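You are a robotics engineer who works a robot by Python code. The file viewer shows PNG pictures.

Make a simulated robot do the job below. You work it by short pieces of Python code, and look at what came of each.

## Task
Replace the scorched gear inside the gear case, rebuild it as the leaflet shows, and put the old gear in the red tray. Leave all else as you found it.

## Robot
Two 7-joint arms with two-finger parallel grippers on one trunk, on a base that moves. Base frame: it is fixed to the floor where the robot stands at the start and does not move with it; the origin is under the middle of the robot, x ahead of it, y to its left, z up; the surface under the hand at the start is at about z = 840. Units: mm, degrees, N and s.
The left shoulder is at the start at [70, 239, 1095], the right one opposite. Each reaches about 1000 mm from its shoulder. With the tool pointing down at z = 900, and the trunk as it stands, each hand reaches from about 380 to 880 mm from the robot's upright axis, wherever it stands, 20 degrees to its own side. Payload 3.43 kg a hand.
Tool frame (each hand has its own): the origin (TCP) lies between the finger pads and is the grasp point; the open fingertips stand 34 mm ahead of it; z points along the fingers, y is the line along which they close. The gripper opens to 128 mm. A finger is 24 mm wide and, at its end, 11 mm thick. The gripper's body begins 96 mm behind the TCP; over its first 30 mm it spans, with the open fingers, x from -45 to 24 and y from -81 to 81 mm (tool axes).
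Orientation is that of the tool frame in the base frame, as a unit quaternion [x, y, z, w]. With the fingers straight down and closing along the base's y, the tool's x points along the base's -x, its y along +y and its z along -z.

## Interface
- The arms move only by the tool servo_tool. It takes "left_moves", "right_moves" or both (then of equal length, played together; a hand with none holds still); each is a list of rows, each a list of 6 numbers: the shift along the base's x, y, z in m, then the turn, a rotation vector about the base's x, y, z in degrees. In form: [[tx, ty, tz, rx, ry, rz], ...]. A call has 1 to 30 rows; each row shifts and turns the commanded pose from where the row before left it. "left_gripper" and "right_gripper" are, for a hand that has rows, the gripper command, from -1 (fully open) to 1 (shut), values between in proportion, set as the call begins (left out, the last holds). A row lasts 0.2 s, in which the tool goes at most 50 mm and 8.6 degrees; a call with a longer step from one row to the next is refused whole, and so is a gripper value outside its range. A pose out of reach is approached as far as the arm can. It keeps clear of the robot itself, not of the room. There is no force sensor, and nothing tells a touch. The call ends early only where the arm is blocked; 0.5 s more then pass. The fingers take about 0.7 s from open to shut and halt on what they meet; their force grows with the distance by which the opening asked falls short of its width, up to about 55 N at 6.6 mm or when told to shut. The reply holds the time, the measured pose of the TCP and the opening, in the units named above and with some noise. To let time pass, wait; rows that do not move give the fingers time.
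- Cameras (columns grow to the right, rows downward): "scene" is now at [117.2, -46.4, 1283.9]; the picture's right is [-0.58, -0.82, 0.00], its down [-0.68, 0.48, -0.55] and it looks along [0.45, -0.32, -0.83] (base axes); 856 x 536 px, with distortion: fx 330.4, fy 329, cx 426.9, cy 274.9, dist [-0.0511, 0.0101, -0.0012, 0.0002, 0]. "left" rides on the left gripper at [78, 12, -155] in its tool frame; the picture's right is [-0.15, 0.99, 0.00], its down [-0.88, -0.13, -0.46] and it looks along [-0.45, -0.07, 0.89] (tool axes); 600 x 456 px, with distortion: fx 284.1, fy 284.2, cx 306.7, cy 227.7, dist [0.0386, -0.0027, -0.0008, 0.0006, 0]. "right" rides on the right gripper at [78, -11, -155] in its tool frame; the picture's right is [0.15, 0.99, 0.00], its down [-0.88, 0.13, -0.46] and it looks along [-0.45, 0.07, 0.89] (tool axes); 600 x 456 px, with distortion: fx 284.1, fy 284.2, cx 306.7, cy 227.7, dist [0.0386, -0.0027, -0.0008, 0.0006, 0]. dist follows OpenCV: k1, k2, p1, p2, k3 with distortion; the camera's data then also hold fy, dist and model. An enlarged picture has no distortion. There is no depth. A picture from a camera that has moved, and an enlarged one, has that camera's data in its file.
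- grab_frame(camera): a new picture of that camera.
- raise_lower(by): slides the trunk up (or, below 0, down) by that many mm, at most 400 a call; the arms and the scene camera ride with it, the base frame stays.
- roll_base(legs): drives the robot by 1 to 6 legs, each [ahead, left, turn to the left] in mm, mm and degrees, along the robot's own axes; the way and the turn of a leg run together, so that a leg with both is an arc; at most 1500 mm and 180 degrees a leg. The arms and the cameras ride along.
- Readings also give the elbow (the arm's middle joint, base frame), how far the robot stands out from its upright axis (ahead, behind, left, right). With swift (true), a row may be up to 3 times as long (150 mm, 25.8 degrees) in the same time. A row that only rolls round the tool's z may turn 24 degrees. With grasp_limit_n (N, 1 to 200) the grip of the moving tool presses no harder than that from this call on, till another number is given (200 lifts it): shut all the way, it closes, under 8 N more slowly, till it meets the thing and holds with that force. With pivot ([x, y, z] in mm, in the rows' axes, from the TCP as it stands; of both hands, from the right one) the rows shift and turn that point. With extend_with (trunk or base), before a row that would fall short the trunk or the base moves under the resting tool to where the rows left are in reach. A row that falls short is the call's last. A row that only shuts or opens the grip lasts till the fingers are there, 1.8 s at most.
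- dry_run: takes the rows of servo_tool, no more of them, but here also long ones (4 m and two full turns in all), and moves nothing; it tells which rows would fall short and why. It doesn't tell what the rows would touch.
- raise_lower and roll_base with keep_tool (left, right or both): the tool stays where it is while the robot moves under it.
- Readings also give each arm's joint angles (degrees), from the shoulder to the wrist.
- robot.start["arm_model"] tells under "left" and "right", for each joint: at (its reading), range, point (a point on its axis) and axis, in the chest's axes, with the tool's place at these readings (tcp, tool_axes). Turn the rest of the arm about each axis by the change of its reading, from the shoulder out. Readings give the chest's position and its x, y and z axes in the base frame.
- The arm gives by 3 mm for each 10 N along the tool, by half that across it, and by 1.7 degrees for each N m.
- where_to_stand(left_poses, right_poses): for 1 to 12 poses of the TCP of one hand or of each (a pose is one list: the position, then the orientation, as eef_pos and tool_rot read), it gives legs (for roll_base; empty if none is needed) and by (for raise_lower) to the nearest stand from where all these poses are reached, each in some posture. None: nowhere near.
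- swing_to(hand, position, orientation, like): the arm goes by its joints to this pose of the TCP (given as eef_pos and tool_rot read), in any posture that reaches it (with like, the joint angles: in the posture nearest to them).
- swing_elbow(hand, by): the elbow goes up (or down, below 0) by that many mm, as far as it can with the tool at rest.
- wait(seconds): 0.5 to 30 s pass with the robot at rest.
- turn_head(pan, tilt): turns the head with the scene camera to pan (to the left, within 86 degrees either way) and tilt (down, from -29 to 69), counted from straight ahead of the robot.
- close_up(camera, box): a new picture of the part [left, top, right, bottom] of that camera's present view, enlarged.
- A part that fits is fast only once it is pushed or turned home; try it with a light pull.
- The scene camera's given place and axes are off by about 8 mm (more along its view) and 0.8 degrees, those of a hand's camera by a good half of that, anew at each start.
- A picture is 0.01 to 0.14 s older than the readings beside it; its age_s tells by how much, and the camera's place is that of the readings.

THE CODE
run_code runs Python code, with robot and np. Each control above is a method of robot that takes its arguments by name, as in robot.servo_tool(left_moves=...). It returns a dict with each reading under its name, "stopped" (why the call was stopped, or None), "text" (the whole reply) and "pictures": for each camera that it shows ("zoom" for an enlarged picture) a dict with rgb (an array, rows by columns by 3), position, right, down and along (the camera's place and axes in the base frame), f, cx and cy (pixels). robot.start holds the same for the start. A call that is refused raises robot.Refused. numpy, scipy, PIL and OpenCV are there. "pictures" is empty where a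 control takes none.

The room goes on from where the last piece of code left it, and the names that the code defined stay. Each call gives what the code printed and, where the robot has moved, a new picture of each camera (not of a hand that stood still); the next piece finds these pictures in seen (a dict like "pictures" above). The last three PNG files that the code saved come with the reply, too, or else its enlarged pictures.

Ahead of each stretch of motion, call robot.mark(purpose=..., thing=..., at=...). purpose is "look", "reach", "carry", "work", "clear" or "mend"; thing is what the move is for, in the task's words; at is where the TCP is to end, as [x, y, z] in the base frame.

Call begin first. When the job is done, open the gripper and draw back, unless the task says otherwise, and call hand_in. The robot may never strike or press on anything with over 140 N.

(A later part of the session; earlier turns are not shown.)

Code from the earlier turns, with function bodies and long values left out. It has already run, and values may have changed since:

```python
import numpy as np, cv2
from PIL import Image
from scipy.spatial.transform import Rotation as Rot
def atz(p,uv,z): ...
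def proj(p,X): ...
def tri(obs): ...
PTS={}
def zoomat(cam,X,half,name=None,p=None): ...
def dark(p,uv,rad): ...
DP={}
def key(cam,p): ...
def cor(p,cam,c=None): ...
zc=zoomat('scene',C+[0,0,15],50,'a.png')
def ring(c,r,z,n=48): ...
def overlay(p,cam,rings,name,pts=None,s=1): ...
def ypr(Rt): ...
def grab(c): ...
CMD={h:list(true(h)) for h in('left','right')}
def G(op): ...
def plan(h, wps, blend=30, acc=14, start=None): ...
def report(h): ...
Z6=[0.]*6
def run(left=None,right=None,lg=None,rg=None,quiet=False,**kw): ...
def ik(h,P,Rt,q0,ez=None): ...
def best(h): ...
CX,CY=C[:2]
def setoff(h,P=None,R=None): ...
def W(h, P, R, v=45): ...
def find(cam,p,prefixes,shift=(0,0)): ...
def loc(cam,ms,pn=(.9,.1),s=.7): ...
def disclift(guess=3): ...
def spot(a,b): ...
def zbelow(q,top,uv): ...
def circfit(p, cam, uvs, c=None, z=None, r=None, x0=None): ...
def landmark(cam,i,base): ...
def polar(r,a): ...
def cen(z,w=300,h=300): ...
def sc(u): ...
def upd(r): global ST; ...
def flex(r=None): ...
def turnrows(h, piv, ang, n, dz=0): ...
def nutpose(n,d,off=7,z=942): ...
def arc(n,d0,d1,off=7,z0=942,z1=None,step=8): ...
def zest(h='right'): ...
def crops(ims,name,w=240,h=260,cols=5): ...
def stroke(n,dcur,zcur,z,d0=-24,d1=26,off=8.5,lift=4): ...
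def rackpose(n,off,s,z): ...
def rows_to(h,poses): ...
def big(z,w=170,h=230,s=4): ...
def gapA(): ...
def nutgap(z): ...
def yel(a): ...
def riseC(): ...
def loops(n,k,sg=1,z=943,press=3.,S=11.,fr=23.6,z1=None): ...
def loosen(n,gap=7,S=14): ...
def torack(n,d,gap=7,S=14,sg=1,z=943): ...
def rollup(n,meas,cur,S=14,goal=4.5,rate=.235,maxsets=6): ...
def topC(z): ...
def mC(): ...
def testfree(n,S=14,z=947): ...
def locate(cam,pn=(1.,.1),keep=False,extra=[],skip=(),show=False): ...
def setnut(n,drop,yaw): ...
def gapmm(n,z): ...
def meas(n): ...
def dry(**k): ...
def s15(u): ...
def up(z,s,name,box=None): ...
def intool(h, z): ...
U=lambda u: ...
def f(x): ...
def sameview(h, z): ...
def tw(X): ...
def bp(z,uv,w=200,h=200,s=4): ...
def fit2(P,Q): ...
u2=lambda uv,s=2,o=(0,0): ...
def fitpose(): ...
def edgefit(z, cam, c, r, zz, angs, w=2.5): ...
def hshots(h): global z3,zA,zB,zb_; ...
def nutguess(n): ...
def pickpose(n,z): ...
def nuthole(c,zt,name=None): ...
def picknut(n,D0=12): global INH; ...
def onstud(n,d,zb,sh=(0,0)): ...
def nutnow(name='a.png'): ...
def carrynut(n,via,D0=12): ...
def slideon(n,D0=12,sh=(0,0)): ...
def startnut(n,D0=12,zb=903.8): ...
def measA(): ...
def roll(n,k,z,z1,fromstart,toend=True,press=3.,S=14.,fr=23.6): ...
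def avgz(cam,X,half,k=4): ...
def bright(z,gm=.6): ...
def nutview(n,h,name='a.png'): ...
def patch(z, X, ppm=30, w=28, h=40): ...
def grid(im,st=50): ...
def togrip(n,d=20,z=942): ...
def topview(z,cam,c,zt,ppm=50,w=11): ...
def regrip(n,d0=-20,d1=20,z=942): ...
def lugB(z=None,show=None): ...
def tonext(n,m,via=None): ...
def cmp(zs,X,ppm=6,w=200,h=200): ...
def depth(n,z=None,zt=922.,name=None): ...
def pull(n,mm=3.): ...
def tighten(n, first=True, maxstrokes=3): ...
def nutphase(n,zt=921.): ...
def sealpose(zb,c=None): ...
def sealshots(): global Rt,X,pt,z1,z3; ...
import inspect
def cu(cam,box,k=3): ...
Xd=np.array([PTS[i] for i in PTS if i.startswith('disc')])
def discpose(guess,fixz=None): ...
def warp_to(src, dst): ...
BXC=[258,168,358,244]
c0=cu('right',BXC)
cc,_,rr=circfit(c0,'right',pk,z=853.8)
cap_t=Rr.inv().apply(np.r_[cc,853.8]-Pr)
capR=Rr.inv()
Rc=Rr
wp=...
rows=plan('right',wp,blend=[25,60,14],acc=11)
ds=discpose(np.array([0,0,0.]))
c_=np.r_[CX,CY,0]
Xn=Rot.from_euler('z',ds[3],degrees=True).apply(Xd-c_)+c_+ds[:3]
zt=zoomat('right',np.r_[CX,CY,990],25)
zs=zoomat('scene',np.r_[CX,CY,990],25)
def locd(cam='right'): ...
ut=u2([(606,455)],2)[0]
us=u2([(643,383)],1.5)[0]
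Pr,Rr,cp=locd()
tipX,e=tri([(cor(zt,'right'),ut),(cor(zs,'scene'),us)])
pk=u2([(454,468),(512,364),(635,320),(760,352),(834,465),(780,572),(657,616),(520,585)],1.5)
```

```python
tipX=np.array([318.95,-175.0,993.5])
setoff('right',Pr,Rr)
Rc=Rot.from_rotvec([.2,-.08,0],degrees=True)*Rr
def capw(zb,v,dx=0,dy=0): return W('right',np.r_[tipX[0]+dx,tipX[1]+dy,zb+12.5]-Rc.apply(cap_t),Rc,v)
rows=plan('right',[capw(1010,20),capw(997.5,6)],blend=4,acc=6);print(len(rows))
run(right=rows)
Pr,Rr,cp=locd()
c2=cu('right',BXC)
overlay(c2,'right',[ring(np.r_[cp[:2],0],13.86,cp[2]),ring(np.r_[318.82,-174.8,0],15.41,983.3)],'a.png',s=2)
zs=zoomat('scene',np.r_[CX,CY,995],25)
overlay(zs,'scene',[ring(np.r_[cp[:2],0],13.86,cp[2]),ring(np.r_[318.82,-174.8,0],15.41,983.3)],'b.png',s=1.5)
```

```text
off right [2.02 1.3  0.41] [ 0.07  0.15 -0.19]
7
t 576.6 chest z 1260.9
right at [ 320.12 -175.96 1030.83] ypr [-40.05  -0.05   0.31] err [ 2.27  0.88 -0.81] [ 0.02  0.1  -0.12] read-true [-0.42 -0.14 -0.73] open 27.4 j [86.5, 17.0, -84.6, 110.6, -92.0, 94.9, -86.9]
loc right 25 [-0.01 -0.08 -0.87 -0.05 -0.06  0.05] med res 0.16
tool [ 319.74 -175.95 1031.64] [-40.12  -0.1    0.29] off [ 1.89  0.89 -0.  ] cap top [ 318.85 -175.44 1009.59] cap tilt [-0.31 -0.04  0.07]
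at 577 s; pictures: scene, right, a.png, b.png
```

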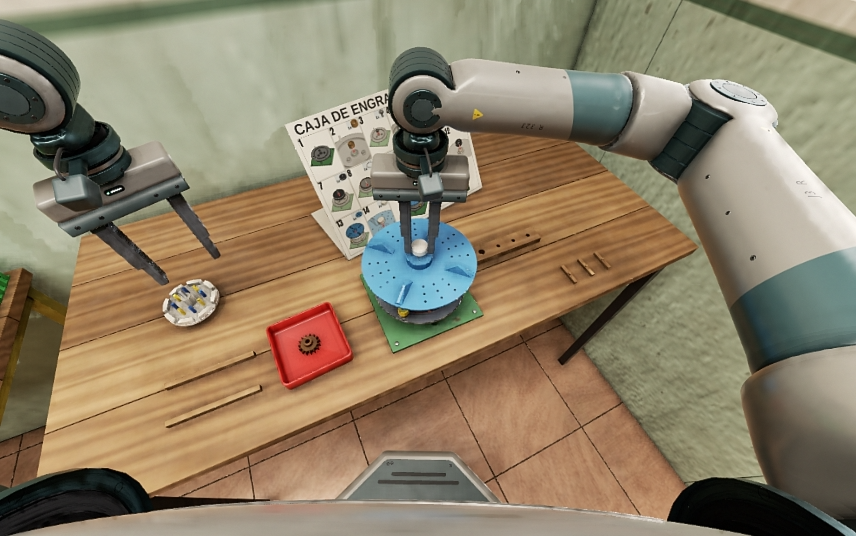

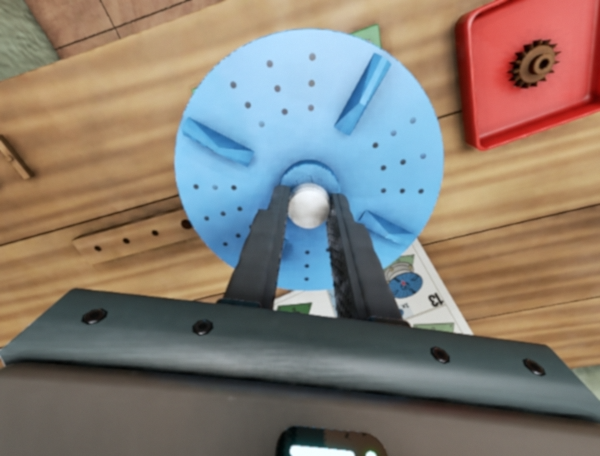

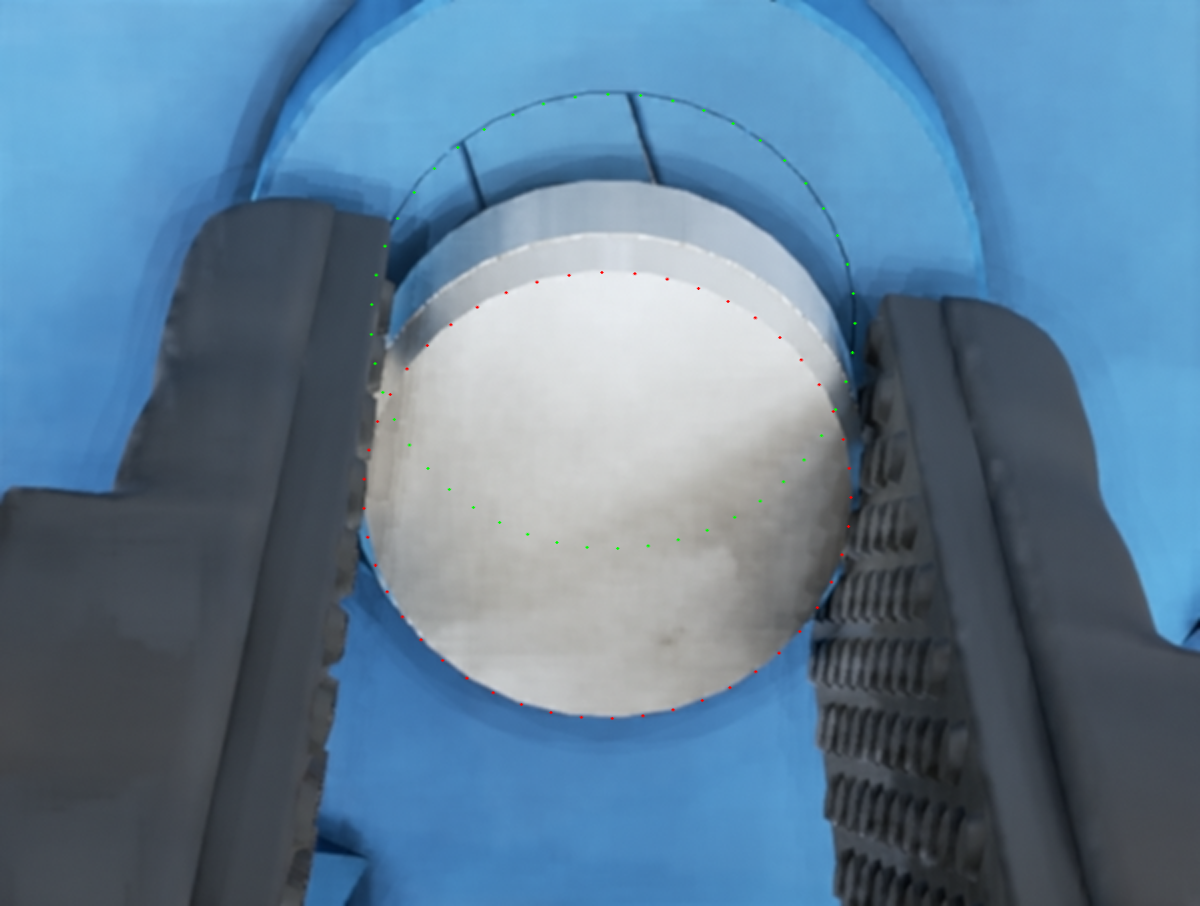

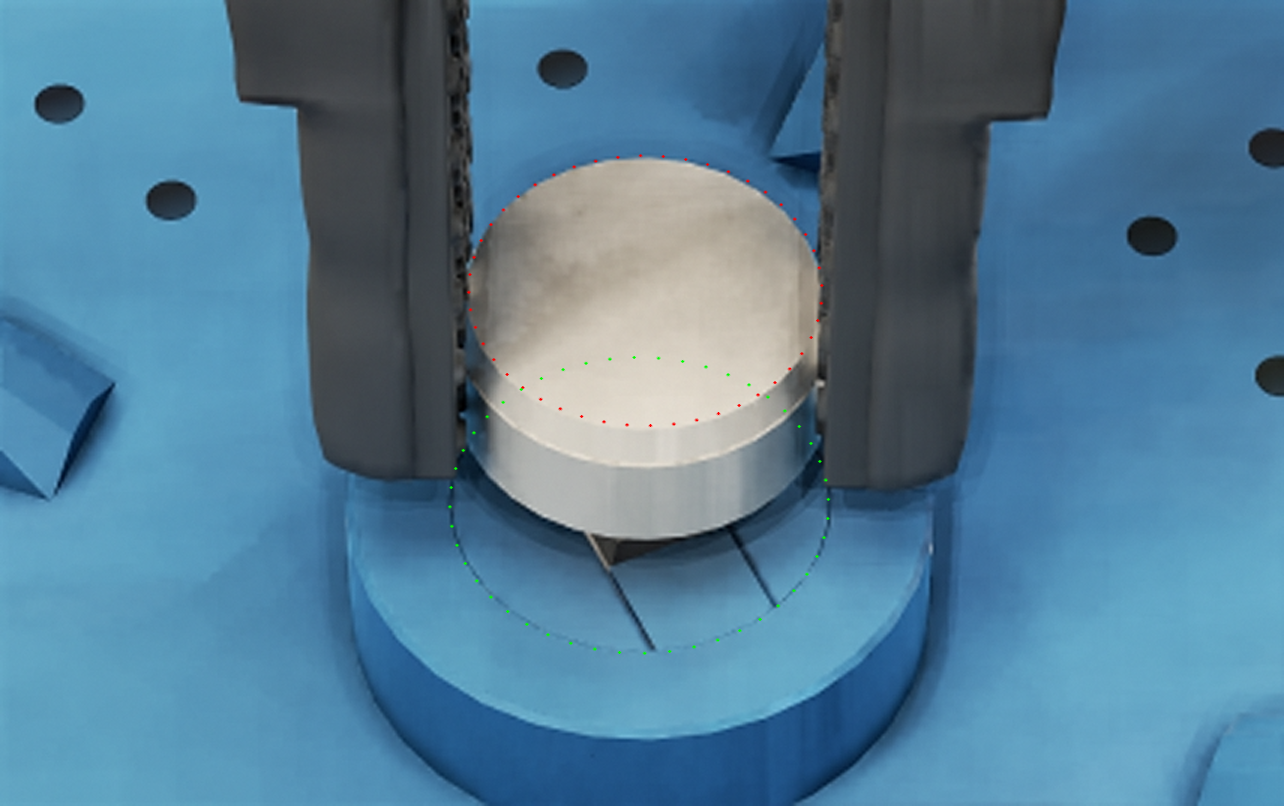

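```python
setoff('right',Pr,Rr);Rc=Rr
robot.mark(purpose='work',thing='white cap',at=[319.8,-175.5,1018])
rows=plan('right',[capw(994.5,2.5),capw(983.5,2.5)],blend=1,acc=2);print(len(rows))
run(right=rows)
Pr,Rr,cp=locd()
def capviews():
    c2=cu('right',BXC)
    overlay(c2,'right',[ring(np.r_[cp[:2],0],13.86,cp[2]),ring(np.r_[318.82,-174.8,0],15.41,983.3)],'a.png',s=1.5)
    zs=zoomat('scene',np.r_[CX,CY,990],25)
    overlay(zs,'scene',[ring(np.r_[cp[:2],0],13.86,cp[2]),ring(np.r_[318.82,-174.8,0],15.41,983.3)],'b.png',s=1.5)
    return c2,zs
c3,s3=capviews()
```

```text
off right [ 1.89  0.89 -0.  ] [-0.04  0.07 -0.19]
6
t 578.0 chest z 1261.2
right at [ 318.83 -175.18 1019.58] ypr [-40.08  -0.1    0.22] err [0.88 1.21 1.52] [-0.09  0.12 -0.15] read-true [-0.03  0.28  1.52] open 27.4 j [85.6, 17.0, -85.3, 110.6, -93.1, 94.4, -87.0]
loc right 20 [ 0.24  0.99 -1.35 -0.08 -0.    0.04] med res 0.13
tool [ 319.36 -175.24 1021.34] [-40.12  -0.17   0.25] off [1.41 1.16 3.28] cap top [ 318.48 -174.77  999.28] cap tilt [-0.39 -0.06  0.07]
at 578 s; pictures: scene, right, a.png, b.png
```

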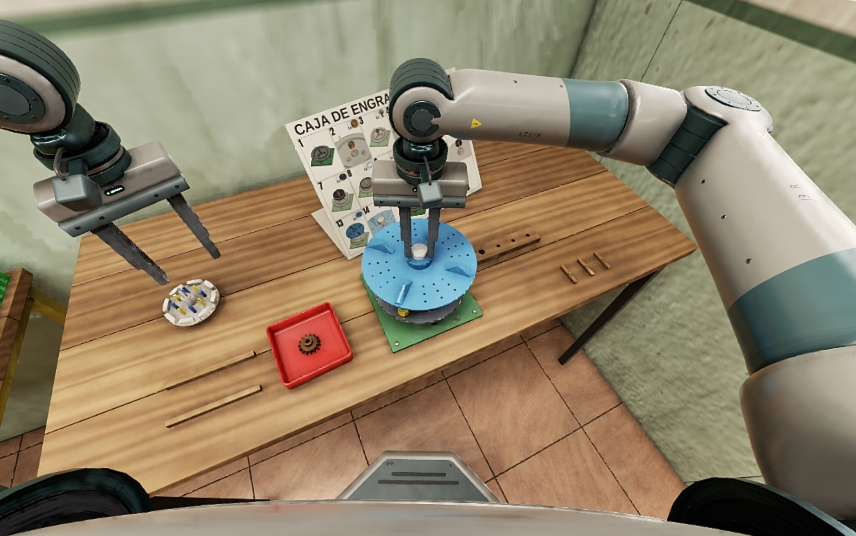

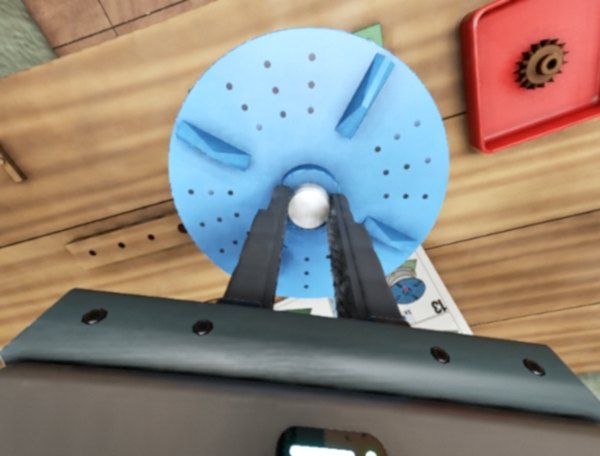

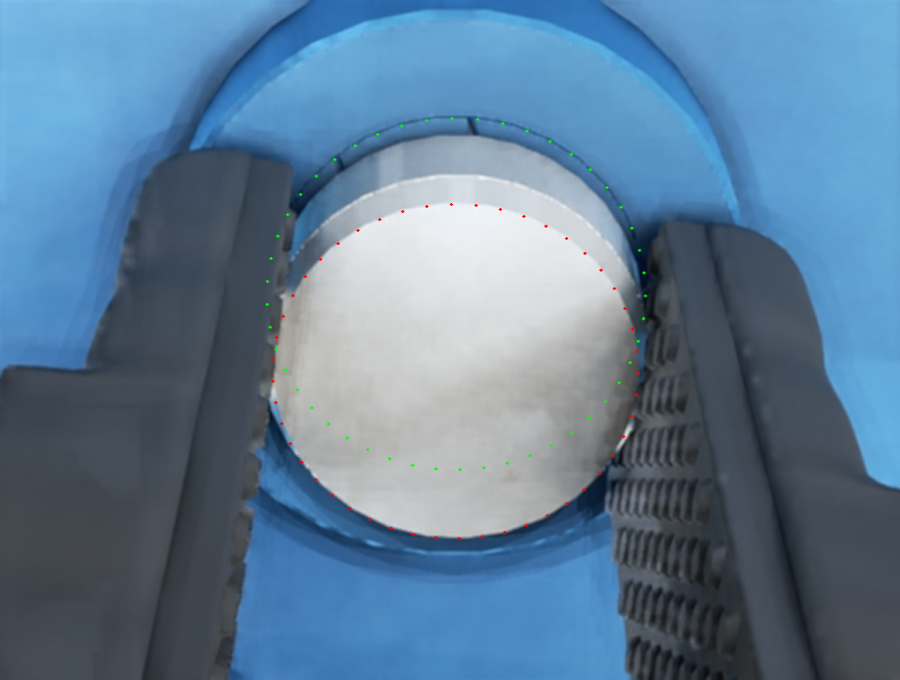

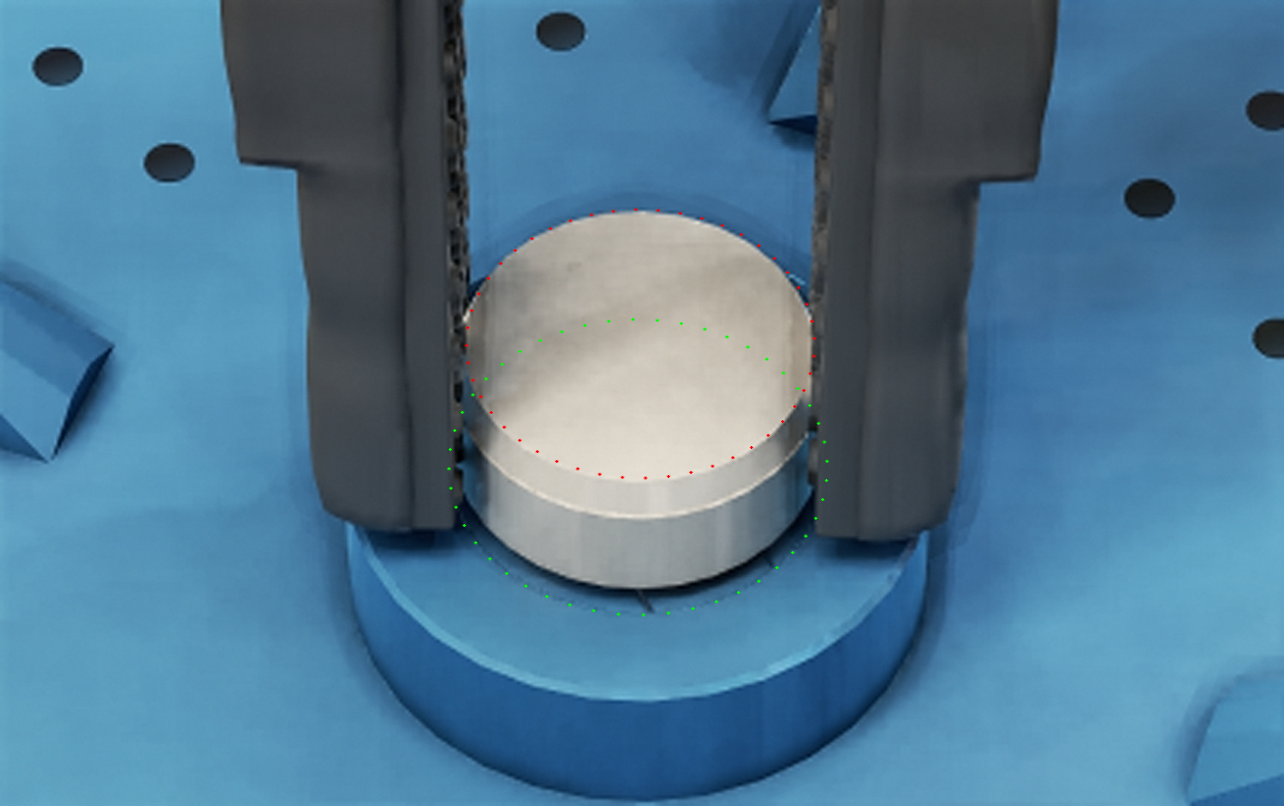

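```python
run(right=[[0,0,-0.0015,0,0,0]]*4+[Z6])
Pr,Rr,cp=locd()
c4,s4=capviews()
```

```text
t 579.1 chest z 1261.7
right at [ 319.85 -176.12 1020.93] ypr [-40.13  -0.08   0.16] err [1.9  0.28 8.88] [-0.12  0.18 -0.2 ] read-true [ 0.35  1.32 -2.73] open 27.4 j [85.5, 16.9, -85.4, 110.3, -93.2, 94.4, -87.2]
loc right 24 [ 0.53 -1.1   0.26 -0.06 -0.02 -0.02] med res 0.13
tool [ 319.5  -175.35 1020.28] [-40.12  -0.14   0.14] off [1.55 1.05 8.23] cap top [ 318.58 -174.9   998.23] cap tilt [-0.45  0.03  0.07]
at 579 s; pictures: scene, a.png, b.png
```

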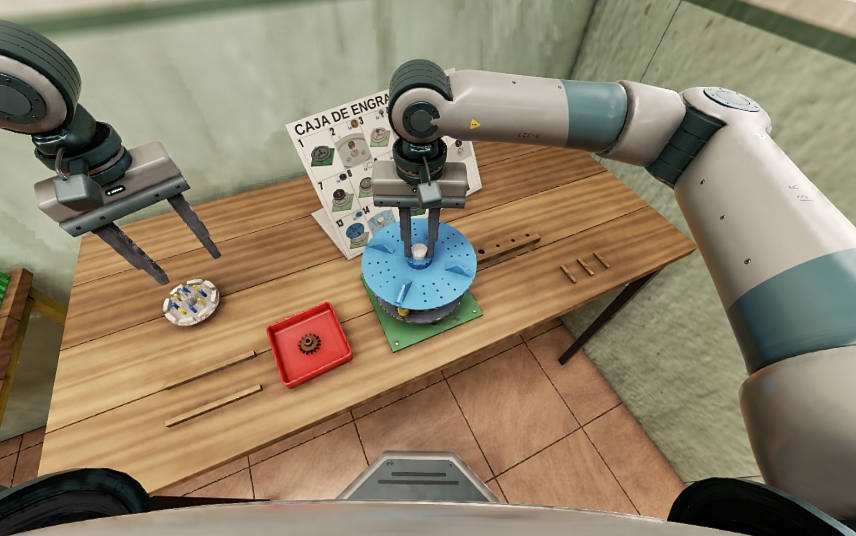

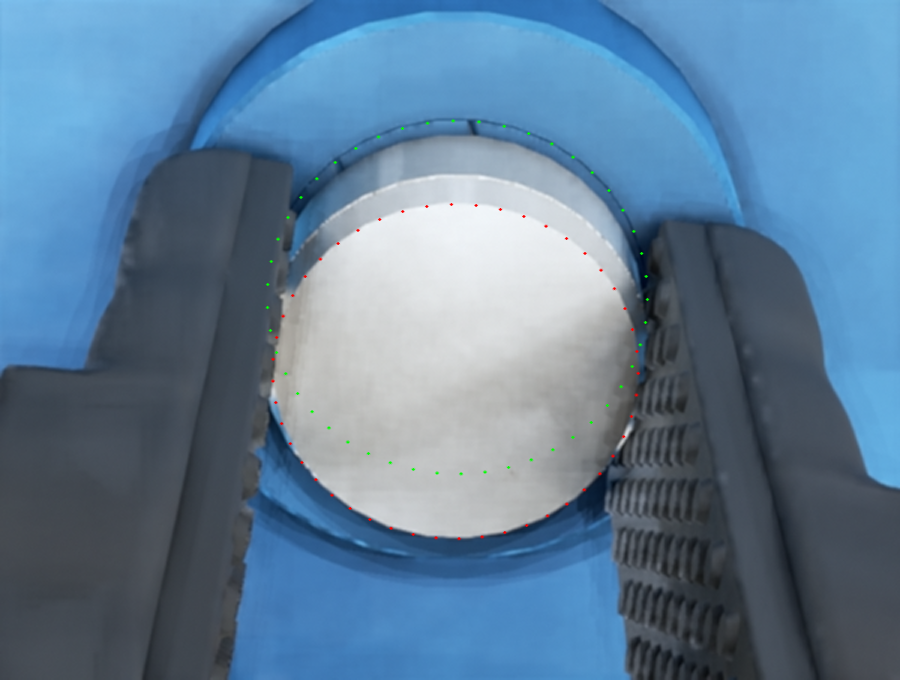

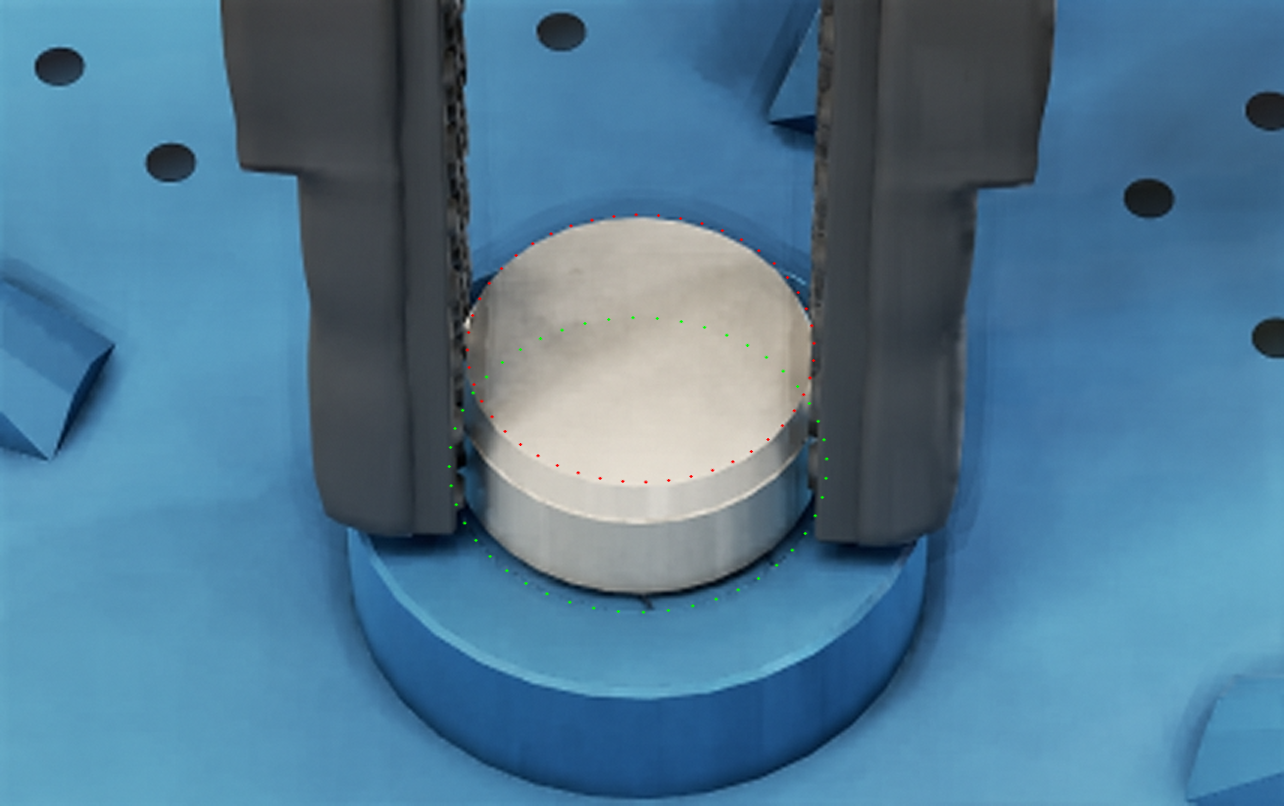

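```python
print(type(zc), {k:(v if k!='rgb' else v.shape) for k,v in zc.items()})
Image.fromarray(zc['rgb'].astype(np.uint8)).save('a.png')
# list the pictures kept in the session
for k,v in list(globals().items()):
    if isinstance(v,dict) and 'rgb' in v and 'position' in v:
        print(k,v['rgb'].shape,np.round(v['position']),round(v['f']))
import glob,os
fs=sorted(glob.glob('*.png'),key=os.path.getmtime);print(len(fs),fs[:120])
```

```text
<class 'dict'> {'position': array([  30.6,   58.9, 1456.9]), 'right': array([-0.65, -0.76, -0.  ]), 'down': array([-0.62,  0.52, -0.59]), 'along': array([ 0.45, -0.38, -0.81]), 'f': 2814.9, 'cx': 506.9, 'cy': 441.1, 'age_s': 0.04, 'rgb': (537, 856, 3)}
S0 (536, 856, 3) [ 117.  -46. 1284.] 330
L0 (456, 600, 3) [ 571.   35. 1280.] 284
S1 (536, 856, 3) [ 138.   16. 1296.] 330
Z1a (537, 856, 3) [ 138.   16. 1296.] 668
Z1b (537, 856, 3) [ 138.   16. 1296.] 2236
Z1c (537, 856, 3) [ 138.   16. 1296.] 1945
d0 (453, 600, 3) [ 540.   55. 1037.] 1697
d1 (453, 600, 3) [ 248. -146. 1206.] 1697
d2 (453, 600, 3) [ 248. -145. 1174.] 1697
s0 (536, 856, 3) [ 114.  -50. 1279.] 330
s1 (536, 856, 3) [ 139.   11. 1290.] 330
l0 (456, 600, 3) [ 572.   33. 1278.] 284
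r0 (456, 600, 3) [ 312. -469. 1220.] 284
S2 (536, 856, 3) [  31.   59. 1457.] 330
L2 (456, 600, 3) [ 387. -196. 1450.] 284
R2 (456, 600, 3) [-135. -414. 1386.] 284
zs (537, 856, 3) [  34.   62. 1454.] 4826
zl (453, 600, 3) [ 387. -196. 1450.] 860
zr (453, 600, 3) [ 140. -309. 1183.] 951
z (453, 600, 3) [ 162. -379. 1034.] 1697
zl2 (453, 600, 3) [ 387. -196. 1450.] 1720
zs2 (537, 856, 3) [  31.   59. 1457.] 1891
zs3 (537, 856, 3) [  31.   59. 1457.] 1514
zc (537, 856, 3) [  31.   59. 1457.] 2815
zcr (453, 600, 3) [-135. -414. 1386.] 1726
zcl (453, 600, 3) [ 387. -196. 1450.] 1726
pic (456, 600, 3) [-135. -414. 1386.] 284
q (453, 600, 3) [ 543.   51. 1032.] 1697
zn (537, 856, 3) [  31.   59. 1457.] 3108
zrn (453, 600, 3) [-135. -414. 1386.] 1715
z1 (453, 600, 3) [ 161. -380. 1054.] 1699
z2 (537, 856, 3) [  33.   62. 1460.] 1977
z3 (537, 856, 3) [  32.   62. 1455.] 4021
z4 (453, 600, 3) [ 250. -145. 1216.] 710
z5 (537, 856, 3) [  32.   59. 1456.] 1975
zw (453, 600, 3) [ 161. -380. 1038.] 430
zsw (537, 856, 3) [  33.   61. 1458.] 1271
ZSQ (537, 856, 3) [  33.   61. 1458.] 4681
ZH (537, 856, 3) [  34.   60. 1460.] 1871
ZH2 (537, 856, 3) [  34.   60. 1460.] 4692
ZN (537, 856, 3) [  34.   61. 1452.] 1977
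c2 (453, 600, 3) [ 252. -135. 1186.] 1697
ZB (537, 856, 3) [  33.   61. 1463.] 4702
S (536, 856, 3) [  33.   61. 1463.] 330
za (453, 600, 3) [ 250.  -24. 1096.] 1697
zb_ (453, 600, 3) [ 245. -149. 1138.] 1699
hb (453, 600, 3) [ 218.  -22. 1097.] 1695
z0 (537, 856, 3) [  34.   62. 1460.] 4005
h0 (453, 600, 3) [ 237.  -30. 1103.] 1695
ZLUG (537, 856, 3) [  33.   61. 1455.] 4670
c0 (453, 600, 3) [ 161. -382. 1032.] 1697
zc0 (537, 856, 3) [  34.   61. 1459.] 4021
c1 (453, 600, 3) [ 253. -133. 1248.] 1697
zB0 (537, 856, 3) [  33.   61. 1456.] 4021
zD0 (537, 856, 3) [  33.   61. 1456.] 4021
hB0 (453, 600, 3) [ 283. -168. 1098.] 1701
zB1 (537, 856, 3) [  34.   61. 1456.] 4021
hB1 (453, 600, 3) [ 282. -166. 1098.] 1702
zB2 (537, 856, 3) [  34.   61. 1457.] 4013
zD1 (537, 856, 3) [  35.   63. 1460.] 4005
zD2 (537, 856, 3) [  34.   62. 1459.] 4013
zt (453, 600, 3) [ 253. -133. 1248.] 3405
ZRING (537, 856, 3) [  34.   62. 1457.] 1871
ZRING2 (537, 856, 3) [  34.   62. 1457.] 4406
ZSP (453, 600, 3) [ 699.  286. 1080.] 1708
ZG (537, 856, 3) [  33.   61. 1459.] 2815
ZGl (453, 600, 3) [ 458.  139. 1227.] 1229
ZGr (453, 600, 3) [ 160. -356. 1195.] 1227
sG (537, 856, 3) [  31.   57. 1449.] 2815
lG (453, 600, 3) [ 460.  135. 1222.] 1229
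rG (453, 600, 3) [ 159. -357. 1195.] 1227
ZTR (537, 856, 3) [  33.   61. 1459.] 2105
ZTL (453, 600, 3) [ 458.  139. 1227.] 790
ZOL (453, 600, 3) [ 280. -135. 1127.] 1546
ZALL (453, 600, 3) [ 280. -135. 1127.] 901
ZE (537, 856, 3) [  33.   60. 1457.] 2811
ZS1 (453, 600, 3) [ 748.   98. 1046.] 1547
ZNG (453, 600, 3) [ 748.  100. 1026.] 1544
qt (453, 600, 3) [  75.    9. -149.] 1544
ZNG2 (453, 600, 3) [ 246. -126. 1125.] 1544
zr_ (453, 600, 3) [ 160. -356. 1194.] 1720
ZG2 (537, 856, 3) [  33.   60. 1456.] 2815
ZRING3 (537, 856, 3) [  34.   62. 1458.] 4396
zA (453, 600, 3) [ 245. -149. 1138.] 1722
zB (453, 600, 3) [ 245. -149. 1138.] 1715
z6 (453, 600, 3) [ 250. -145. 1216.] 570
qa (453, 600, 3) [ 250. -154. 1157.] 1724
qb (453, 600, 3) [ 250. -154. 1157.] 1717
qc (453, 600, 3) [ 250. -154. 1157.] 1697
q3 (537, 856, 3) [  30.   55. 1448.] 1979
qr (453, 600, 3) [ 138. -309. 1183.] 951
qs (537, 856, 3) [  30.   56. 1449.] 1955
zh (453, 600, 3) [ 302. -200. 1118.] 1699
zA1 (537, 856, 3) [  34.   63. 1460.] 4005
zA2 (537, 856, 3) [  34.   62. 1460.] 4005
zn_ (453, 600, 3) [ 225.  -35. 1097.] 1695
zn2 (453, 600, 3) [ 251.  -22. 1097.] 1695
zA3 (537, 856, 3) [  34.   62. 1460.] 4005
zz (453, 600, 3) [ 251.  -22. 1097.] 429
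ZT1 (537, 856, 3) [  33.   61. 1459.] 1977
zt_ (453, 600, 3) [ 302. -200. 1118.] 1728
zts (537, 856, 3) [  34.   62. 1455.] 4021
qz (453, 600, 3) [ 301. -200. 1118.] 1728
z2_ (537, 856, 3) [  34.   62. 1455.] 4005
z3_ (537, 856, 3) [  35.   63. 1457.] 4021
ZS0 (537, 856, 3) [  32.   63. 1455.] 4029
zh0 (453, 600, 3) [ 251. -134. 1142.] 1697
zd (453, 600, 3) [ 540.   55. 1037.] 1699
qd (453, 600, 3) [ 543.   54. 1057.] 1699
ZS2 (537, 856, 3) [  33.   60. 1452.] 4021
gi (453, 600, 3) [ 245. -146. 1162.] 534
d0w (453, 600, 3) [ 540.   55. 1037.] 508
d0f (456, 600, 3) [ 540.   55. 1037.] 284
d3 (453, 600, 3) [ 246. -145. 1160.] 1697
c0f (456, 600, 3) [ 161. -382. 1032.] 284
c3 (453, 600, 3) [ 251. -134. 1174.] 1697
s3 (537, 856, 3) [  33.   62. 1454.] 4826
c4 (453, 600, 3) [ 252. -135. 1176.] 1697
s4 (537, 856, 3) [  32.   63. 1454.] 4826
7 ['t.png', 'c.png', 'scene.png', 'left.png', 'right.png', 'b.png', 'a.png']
at 579 s; pictures: a.png
```

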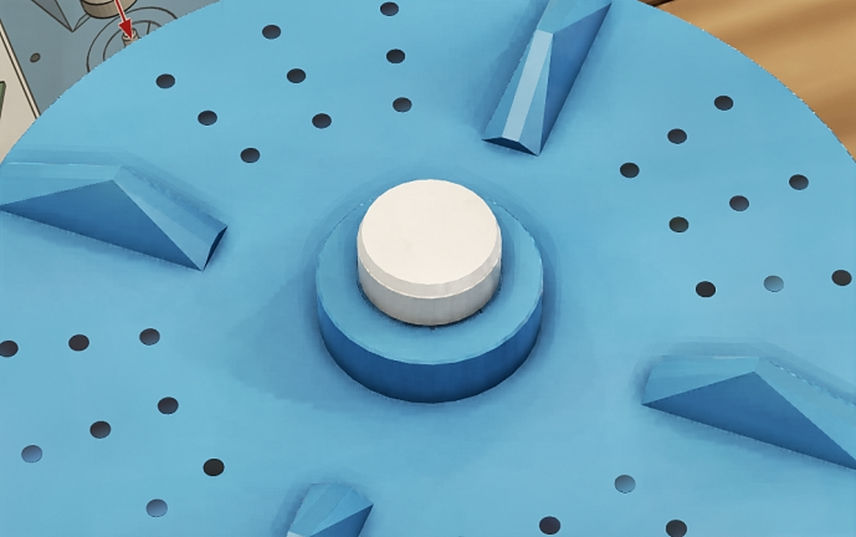

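```python
def view(z,cam,X,half=26,ppm=13):
    q=cor(z,cam);d=X-q['position'];d/=np.linalg.norm(d);r_=np.cross(d,[0,0,1]);r_/=np.linalg.norm(r_);u_=np.cross(r_,d)
    n=int(2*half*ppm);g=(np.arange(n)-n/2)/ppm;A,B=np.meshgrid(g,-g)
    P=X+A[...,None]*r_+B[...,None]*u_;uv=proj(q,P.reshape(-1,3)).reshape(n,n,2).astype(np.float32)
    return cv2.remap(z['rgb'].astype(np.uint8),uv[...,0],uv[...,1],cv2.INTER_CUBIC)
def cmpcap(s,name='a.png'):
    A=view(zc,'scene',np.r_[CX,CY,986]);B=view(s,'scene',np.r_[318.6,-174.85,986.2])
    Image.fromarray(np.hstack([A,B])).save(name);return A,B
s4=avgz('scene',np.r_[CX,CY,990],40)
A,B=cmpcap(s4)
for im in (A,B):
    col=im[:,330:346].astype(float).mean(1);g=np.linalg.norm(np.gradient(col,axis=0),axis=1)
    from scipy.signal import find_peaks
    pk,_=find_peaks(g,height=1.6,distance=4);print([(int(p),round(float(g[p]),1)) for p in pk])
```

```text
[(104, 2.6), (112, 32.9), (118, 6.0), (392, 1.9), (397, 16.8), (402, 4.0), (430, 15.6), (435, 35.0), (440, 4.7), (470, 1.6), (490, 3.3), (495, 2.5), (509, 31.1), (514, 20.3), (520, 9.5), (528, 3.0), (538, 4.3), (544, 2.1), (600, 1.7), (605, 5.6), (610, 10.6), (615, 37.6), (620, 3.6)]
[(61, 2.0), (75, 5.0), (80, 1.7), (102, 40.2), (106, 8.9), (131, 2.3), (135, 2.3), (253, 2.0), (261, 2.2), (380, 4.7), (384, 11.5), (418, 5.5), (424, 23.8), (429, 5.7), (459, 1.7), (474, 2.5), (483, 4.4), (488, 4.7), (496, 32.9), (505, 17.8), (515, 6.2), (521, 1.8), (593, 2.9), (597, 7.0), (603, 4.8), (608, 28.1), (616, 1.7)]
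at 579 s; pictures: a.png
```

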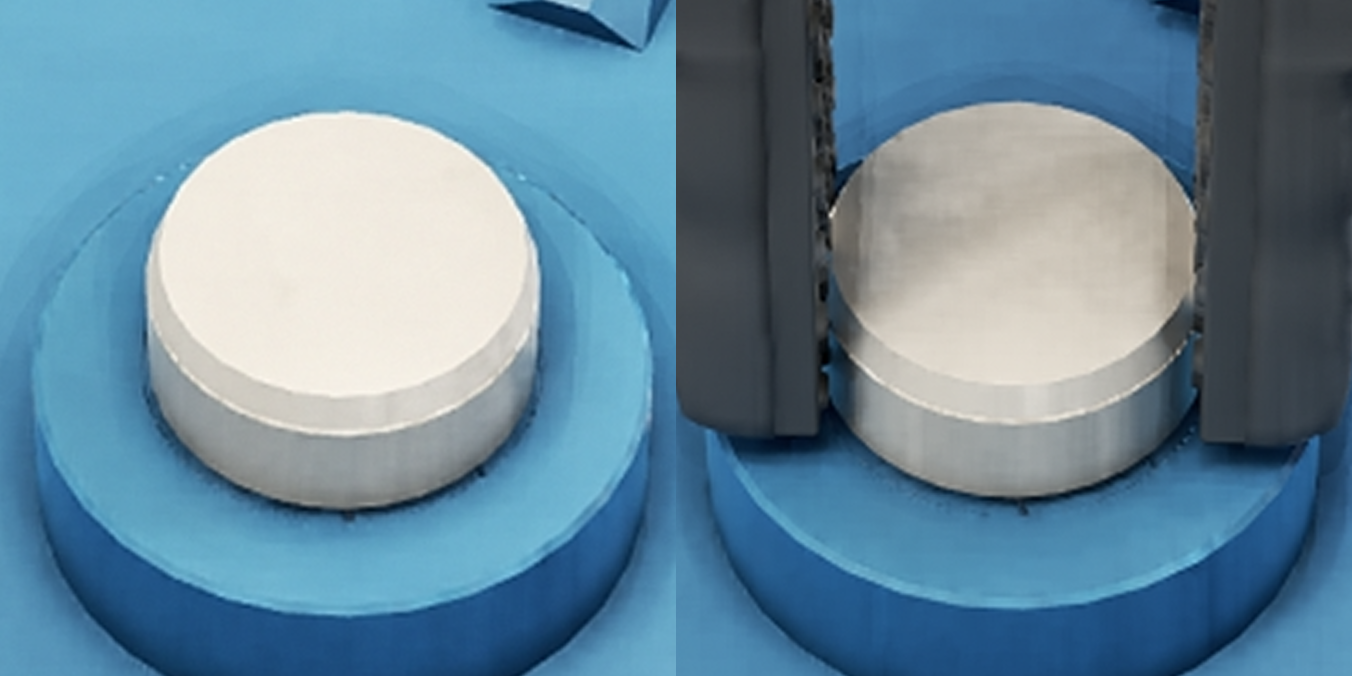

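```python
locate('scene');d_a=discpose(np.array([0,0,0.]))
robot.mark(purpose='work',thing='white cap',at=[319.5,-175.4,1023])
run(right=[[0,0,0.003,0,0,0],[0,0,0.003,0,0,0],[0,0,0.0025,0,0,0],[0,0,0.0015,0,0,0],[0,0,0.001,0,0,0],Z6])
locate('scene');d_b=discpose(np.array([0,0,1.5]))
locate('right')
s5=avgz('scene',np.r_[CX,CY,990],40);A,B=cmpcap(s5,'b.png')
def edges(im):
    col=im[:,330:346].astype(float).mean(1);g=np.linalg.norm(np.gradient(col,axis=0),axis=1)
    pk,_=find_peaks(g,height=9,distance=4);print([(int(p),round(float(g[p]),1)) for p in pk])
edges(B)
```

```text
loc scene 6 [ 0.06  0.15 -0.06 -0.03  0.02  0.  ] med res 0.13
disc shift,turn [-0.5   0.89  0.02  0.3 ] 34 0.14145392097873355
t 580.7 chest z 1261.2
right at [ 319.52 -175.27 1020.78] ypr [-40.17  -0.03   0.21] err [ 1.56  1.12 -2.28] [-0.05  0.18 -0.23] read-true [-1.72 -0.93 -0.88] open 27.4 j [85.7, 17.1, -85.2, 110.8, -93.0, 94.5, -86.8]
loc scene 6 [ 0.06  0.18 -0.08 -0.03  0.02  0.  ] med res 0.19
disc shift,turn [-0.8   0.97  1.97  0.22] 34 0.36363886066449425
loc right 3 [-0.29  0.69 -0.24 -0.04 -0.03 -0.03] med res 0.04
  tool [ 319.84 -175.92 1021.37] [-40.16  -0.08   0.18] off [ 1.89  0.47 -1.68] [-0.1   0.17 -0.22] ['hole1', 'hole2', 'hole3']
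[(95, 28.8), (378, 13.2), (418, 26.2), (491, 31.7), (499, 14.2), (604, 42.6)]
at 581 s; pictures: scene, a.png, b.png
```

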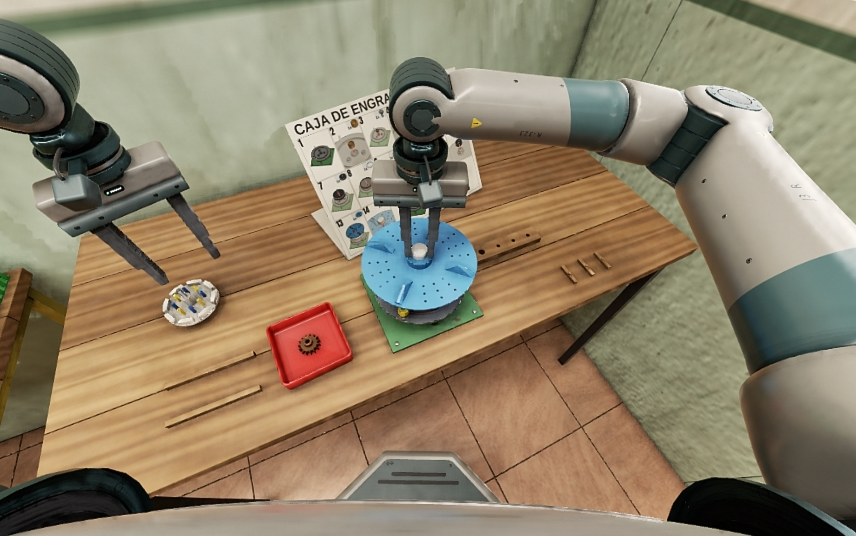

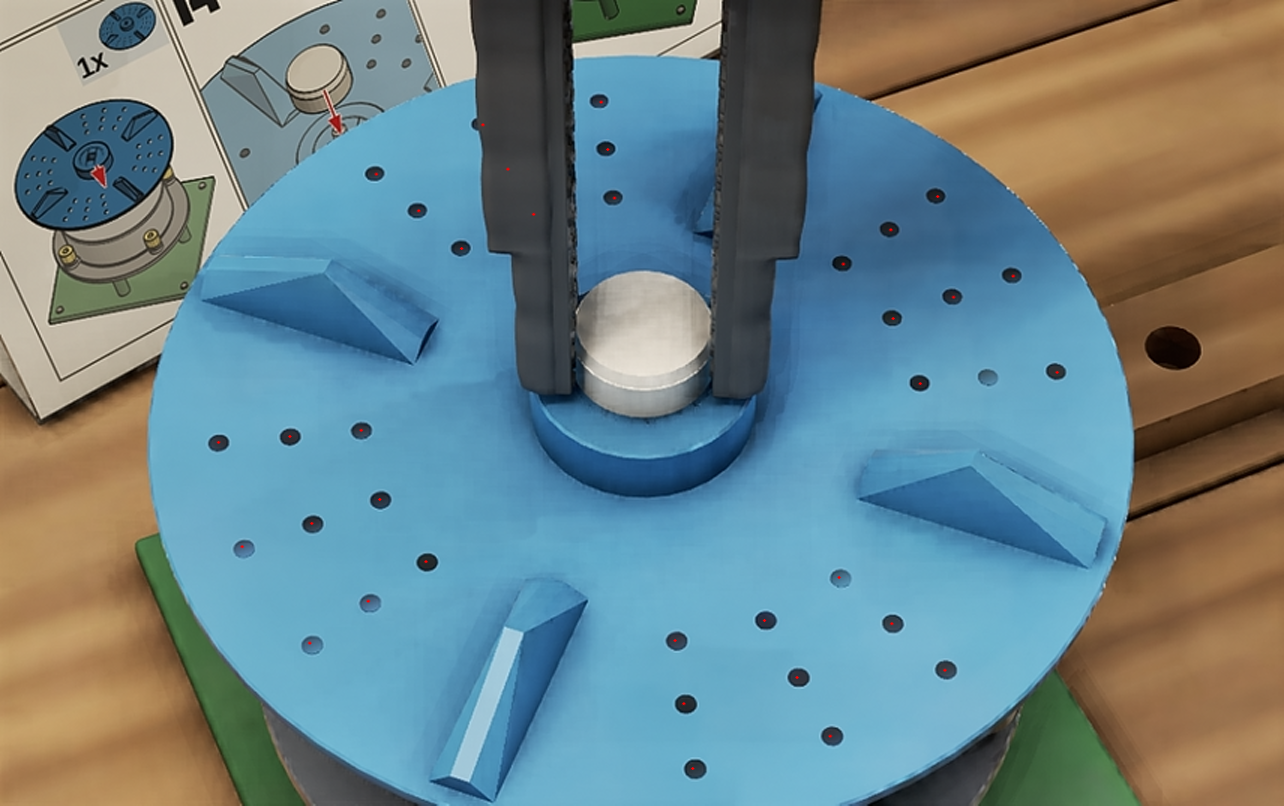

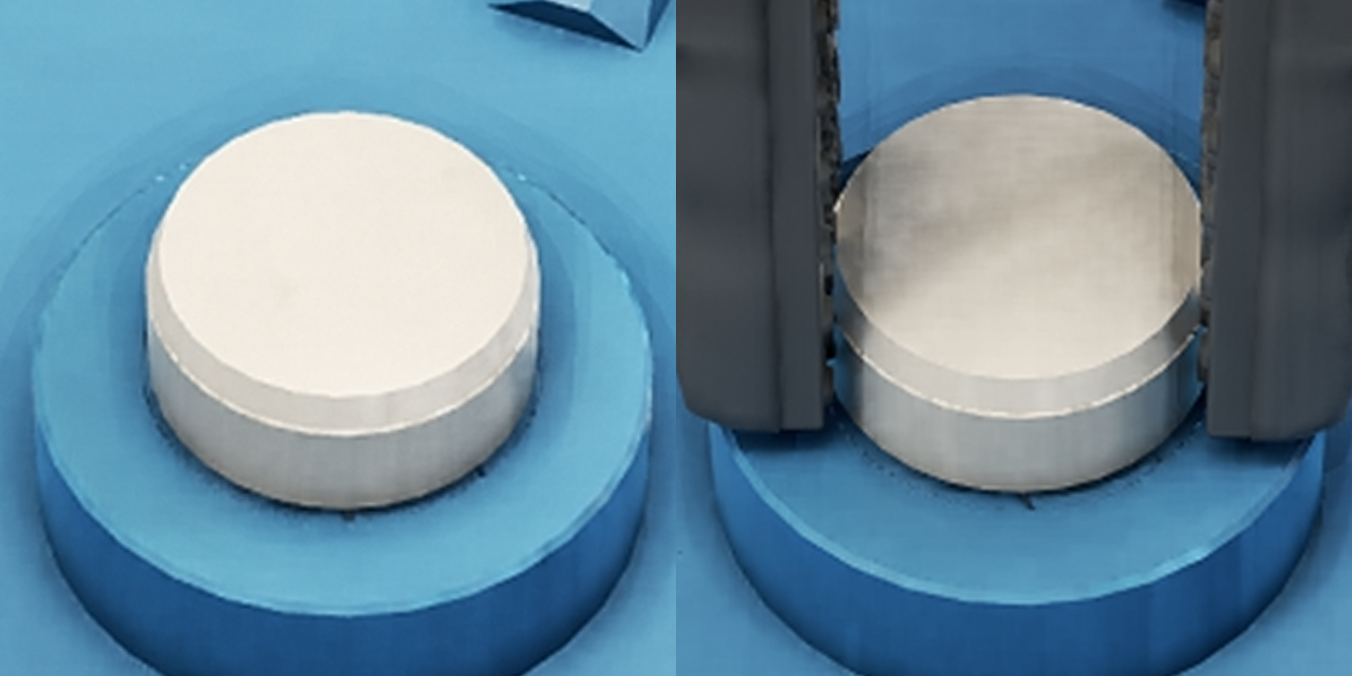

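```python
print({h:(CMD[h][0].round(2),ypr(CMD[h][1])) for h in CMD})
report('right')
s5b=avgz('scene',np.r_[CX,CY,990],40);A,B=cmpcap(s5b,'b.png');edges(A);edges(B)
Image.fromarray(grab('scene')['rgb']).save('scene.png')
```

```text
{'left': (array([ 479.11,  136.84, 1079.2 ]), array([ 0.3 , -0.25,  0.1 ])), 'right': (array([ 317.95, -176.4 , 1023.06]), array([-39.93,  -0.14,   0.37]))}
right at [ 319.52 -175.27 1020.78] ypr [-40.17  -0.03   0.21] err [ 1.56  1.12 -2.28] [-0.05  0.18 -0.23] read-true [-1.72 -0.93 -0.88] open 27.4 j [85.7, 17.1, -85.2, 110.8, -93.0, 94.5, -86.8]
[(112, 32.9), (397, 16.8), (430, 15.6), (435, 35.0), (509, 31.1), (514, 20.3), (520, 9.5), (610, 10.6), (615, 37.6)]
[(95, 29.1), (378, 13.1), (418, 26.4), (491, 31.5), (499, 14.3), (604, 42.4)]
at 581 s; pictures: b.png, scene.png
```

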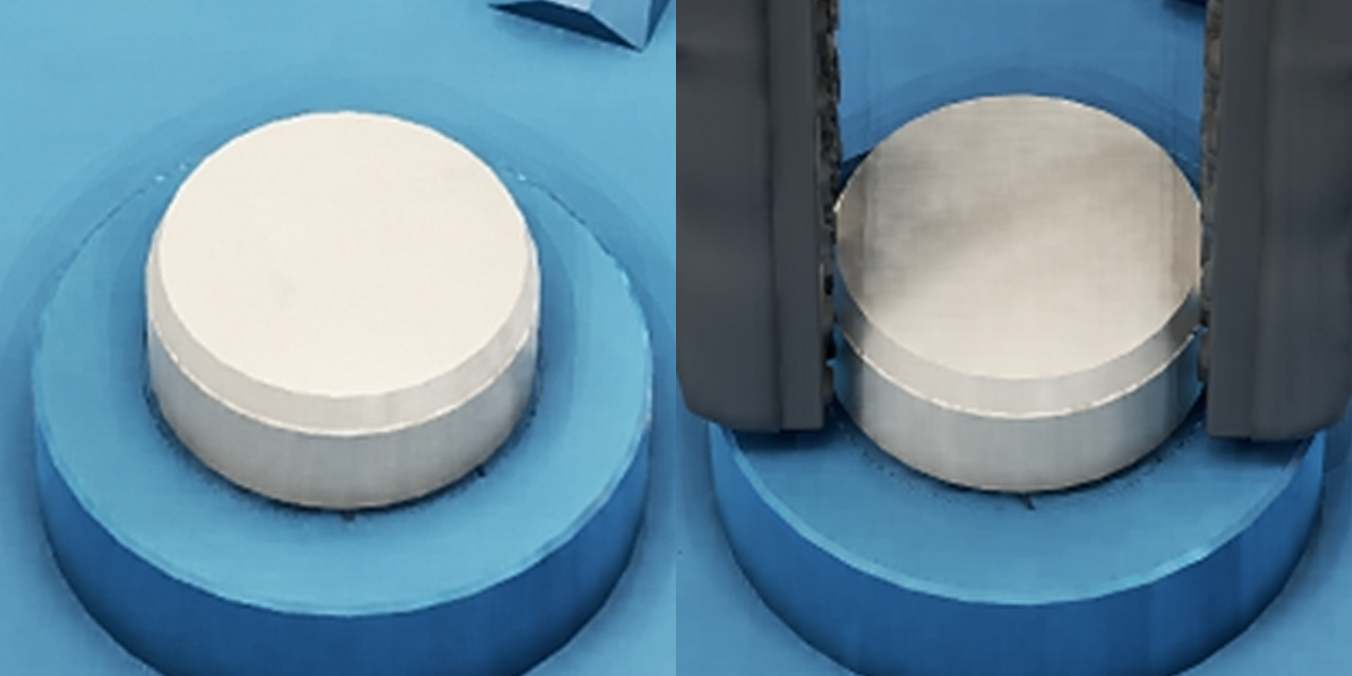

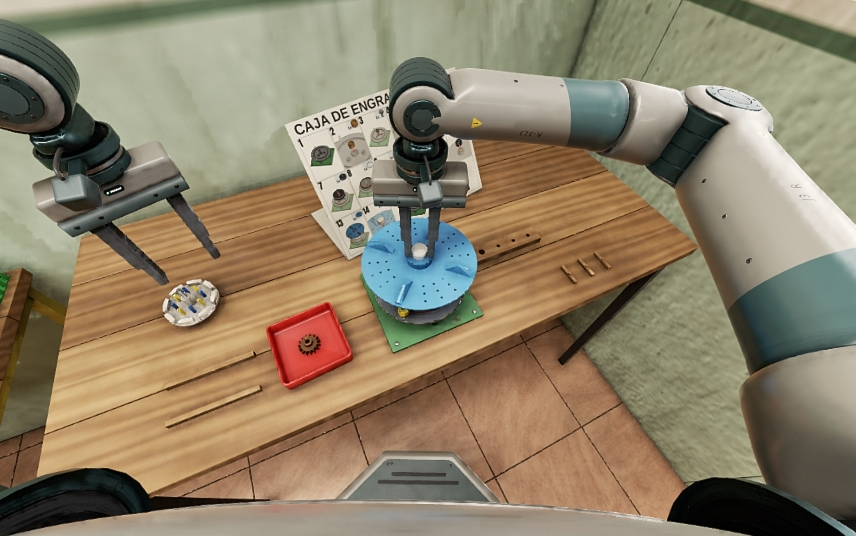

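```python
run(right=[[0,0,0.001,0,0,0],[0,0,0.001,0,0,0],Z6])
locate('scene');d_c=discpose(np.array([0,0,2.5]))
locate('right')
s6=avgz('scene',np.r_[CX,CY,990],40);A,B=cmpcap(s6,'b.png');edges(B)
```

```text
t 581.4 chest z 1261.2
right at [ 319.28 -174.2  1023.69] ypr [-40.15   0.01   0.06] err [ 1.32  2.2  -1.36] [-0.14  0.31 -0.22] read-true [ 0.22 -1.2  -1.89] open 27.4 j [85.9, 16.9, -85.1, 110.6, -92.7, 94.6, -86.8]
loc scene 6 [ 0.07  0.17 -0.08 -0.03  0.02  0.  ] med res 0.21
disc shift,turn [-0.28  1.09  4.05  0.24] 34 0.22168976794201
loc right 3 [-0.01  0.98  0.06 -0.05  0.01 -0.03] med res 0.15
  tool [ 320.17 -174.74 1024.16] [-40.12  -0.04   0.06] off [ 2.22  1.66 -0.89] [-0.17  0.27 -0.18] ['hole1', 'hole2', 'hole3']
[(73, 42.3), (78, 9.6), (391, 14.5), (395, 29.1), (469, 39.9), (479, 19.8), (583, 31.4)]
at 581 s; pictures: scene, a.png, b.png
```

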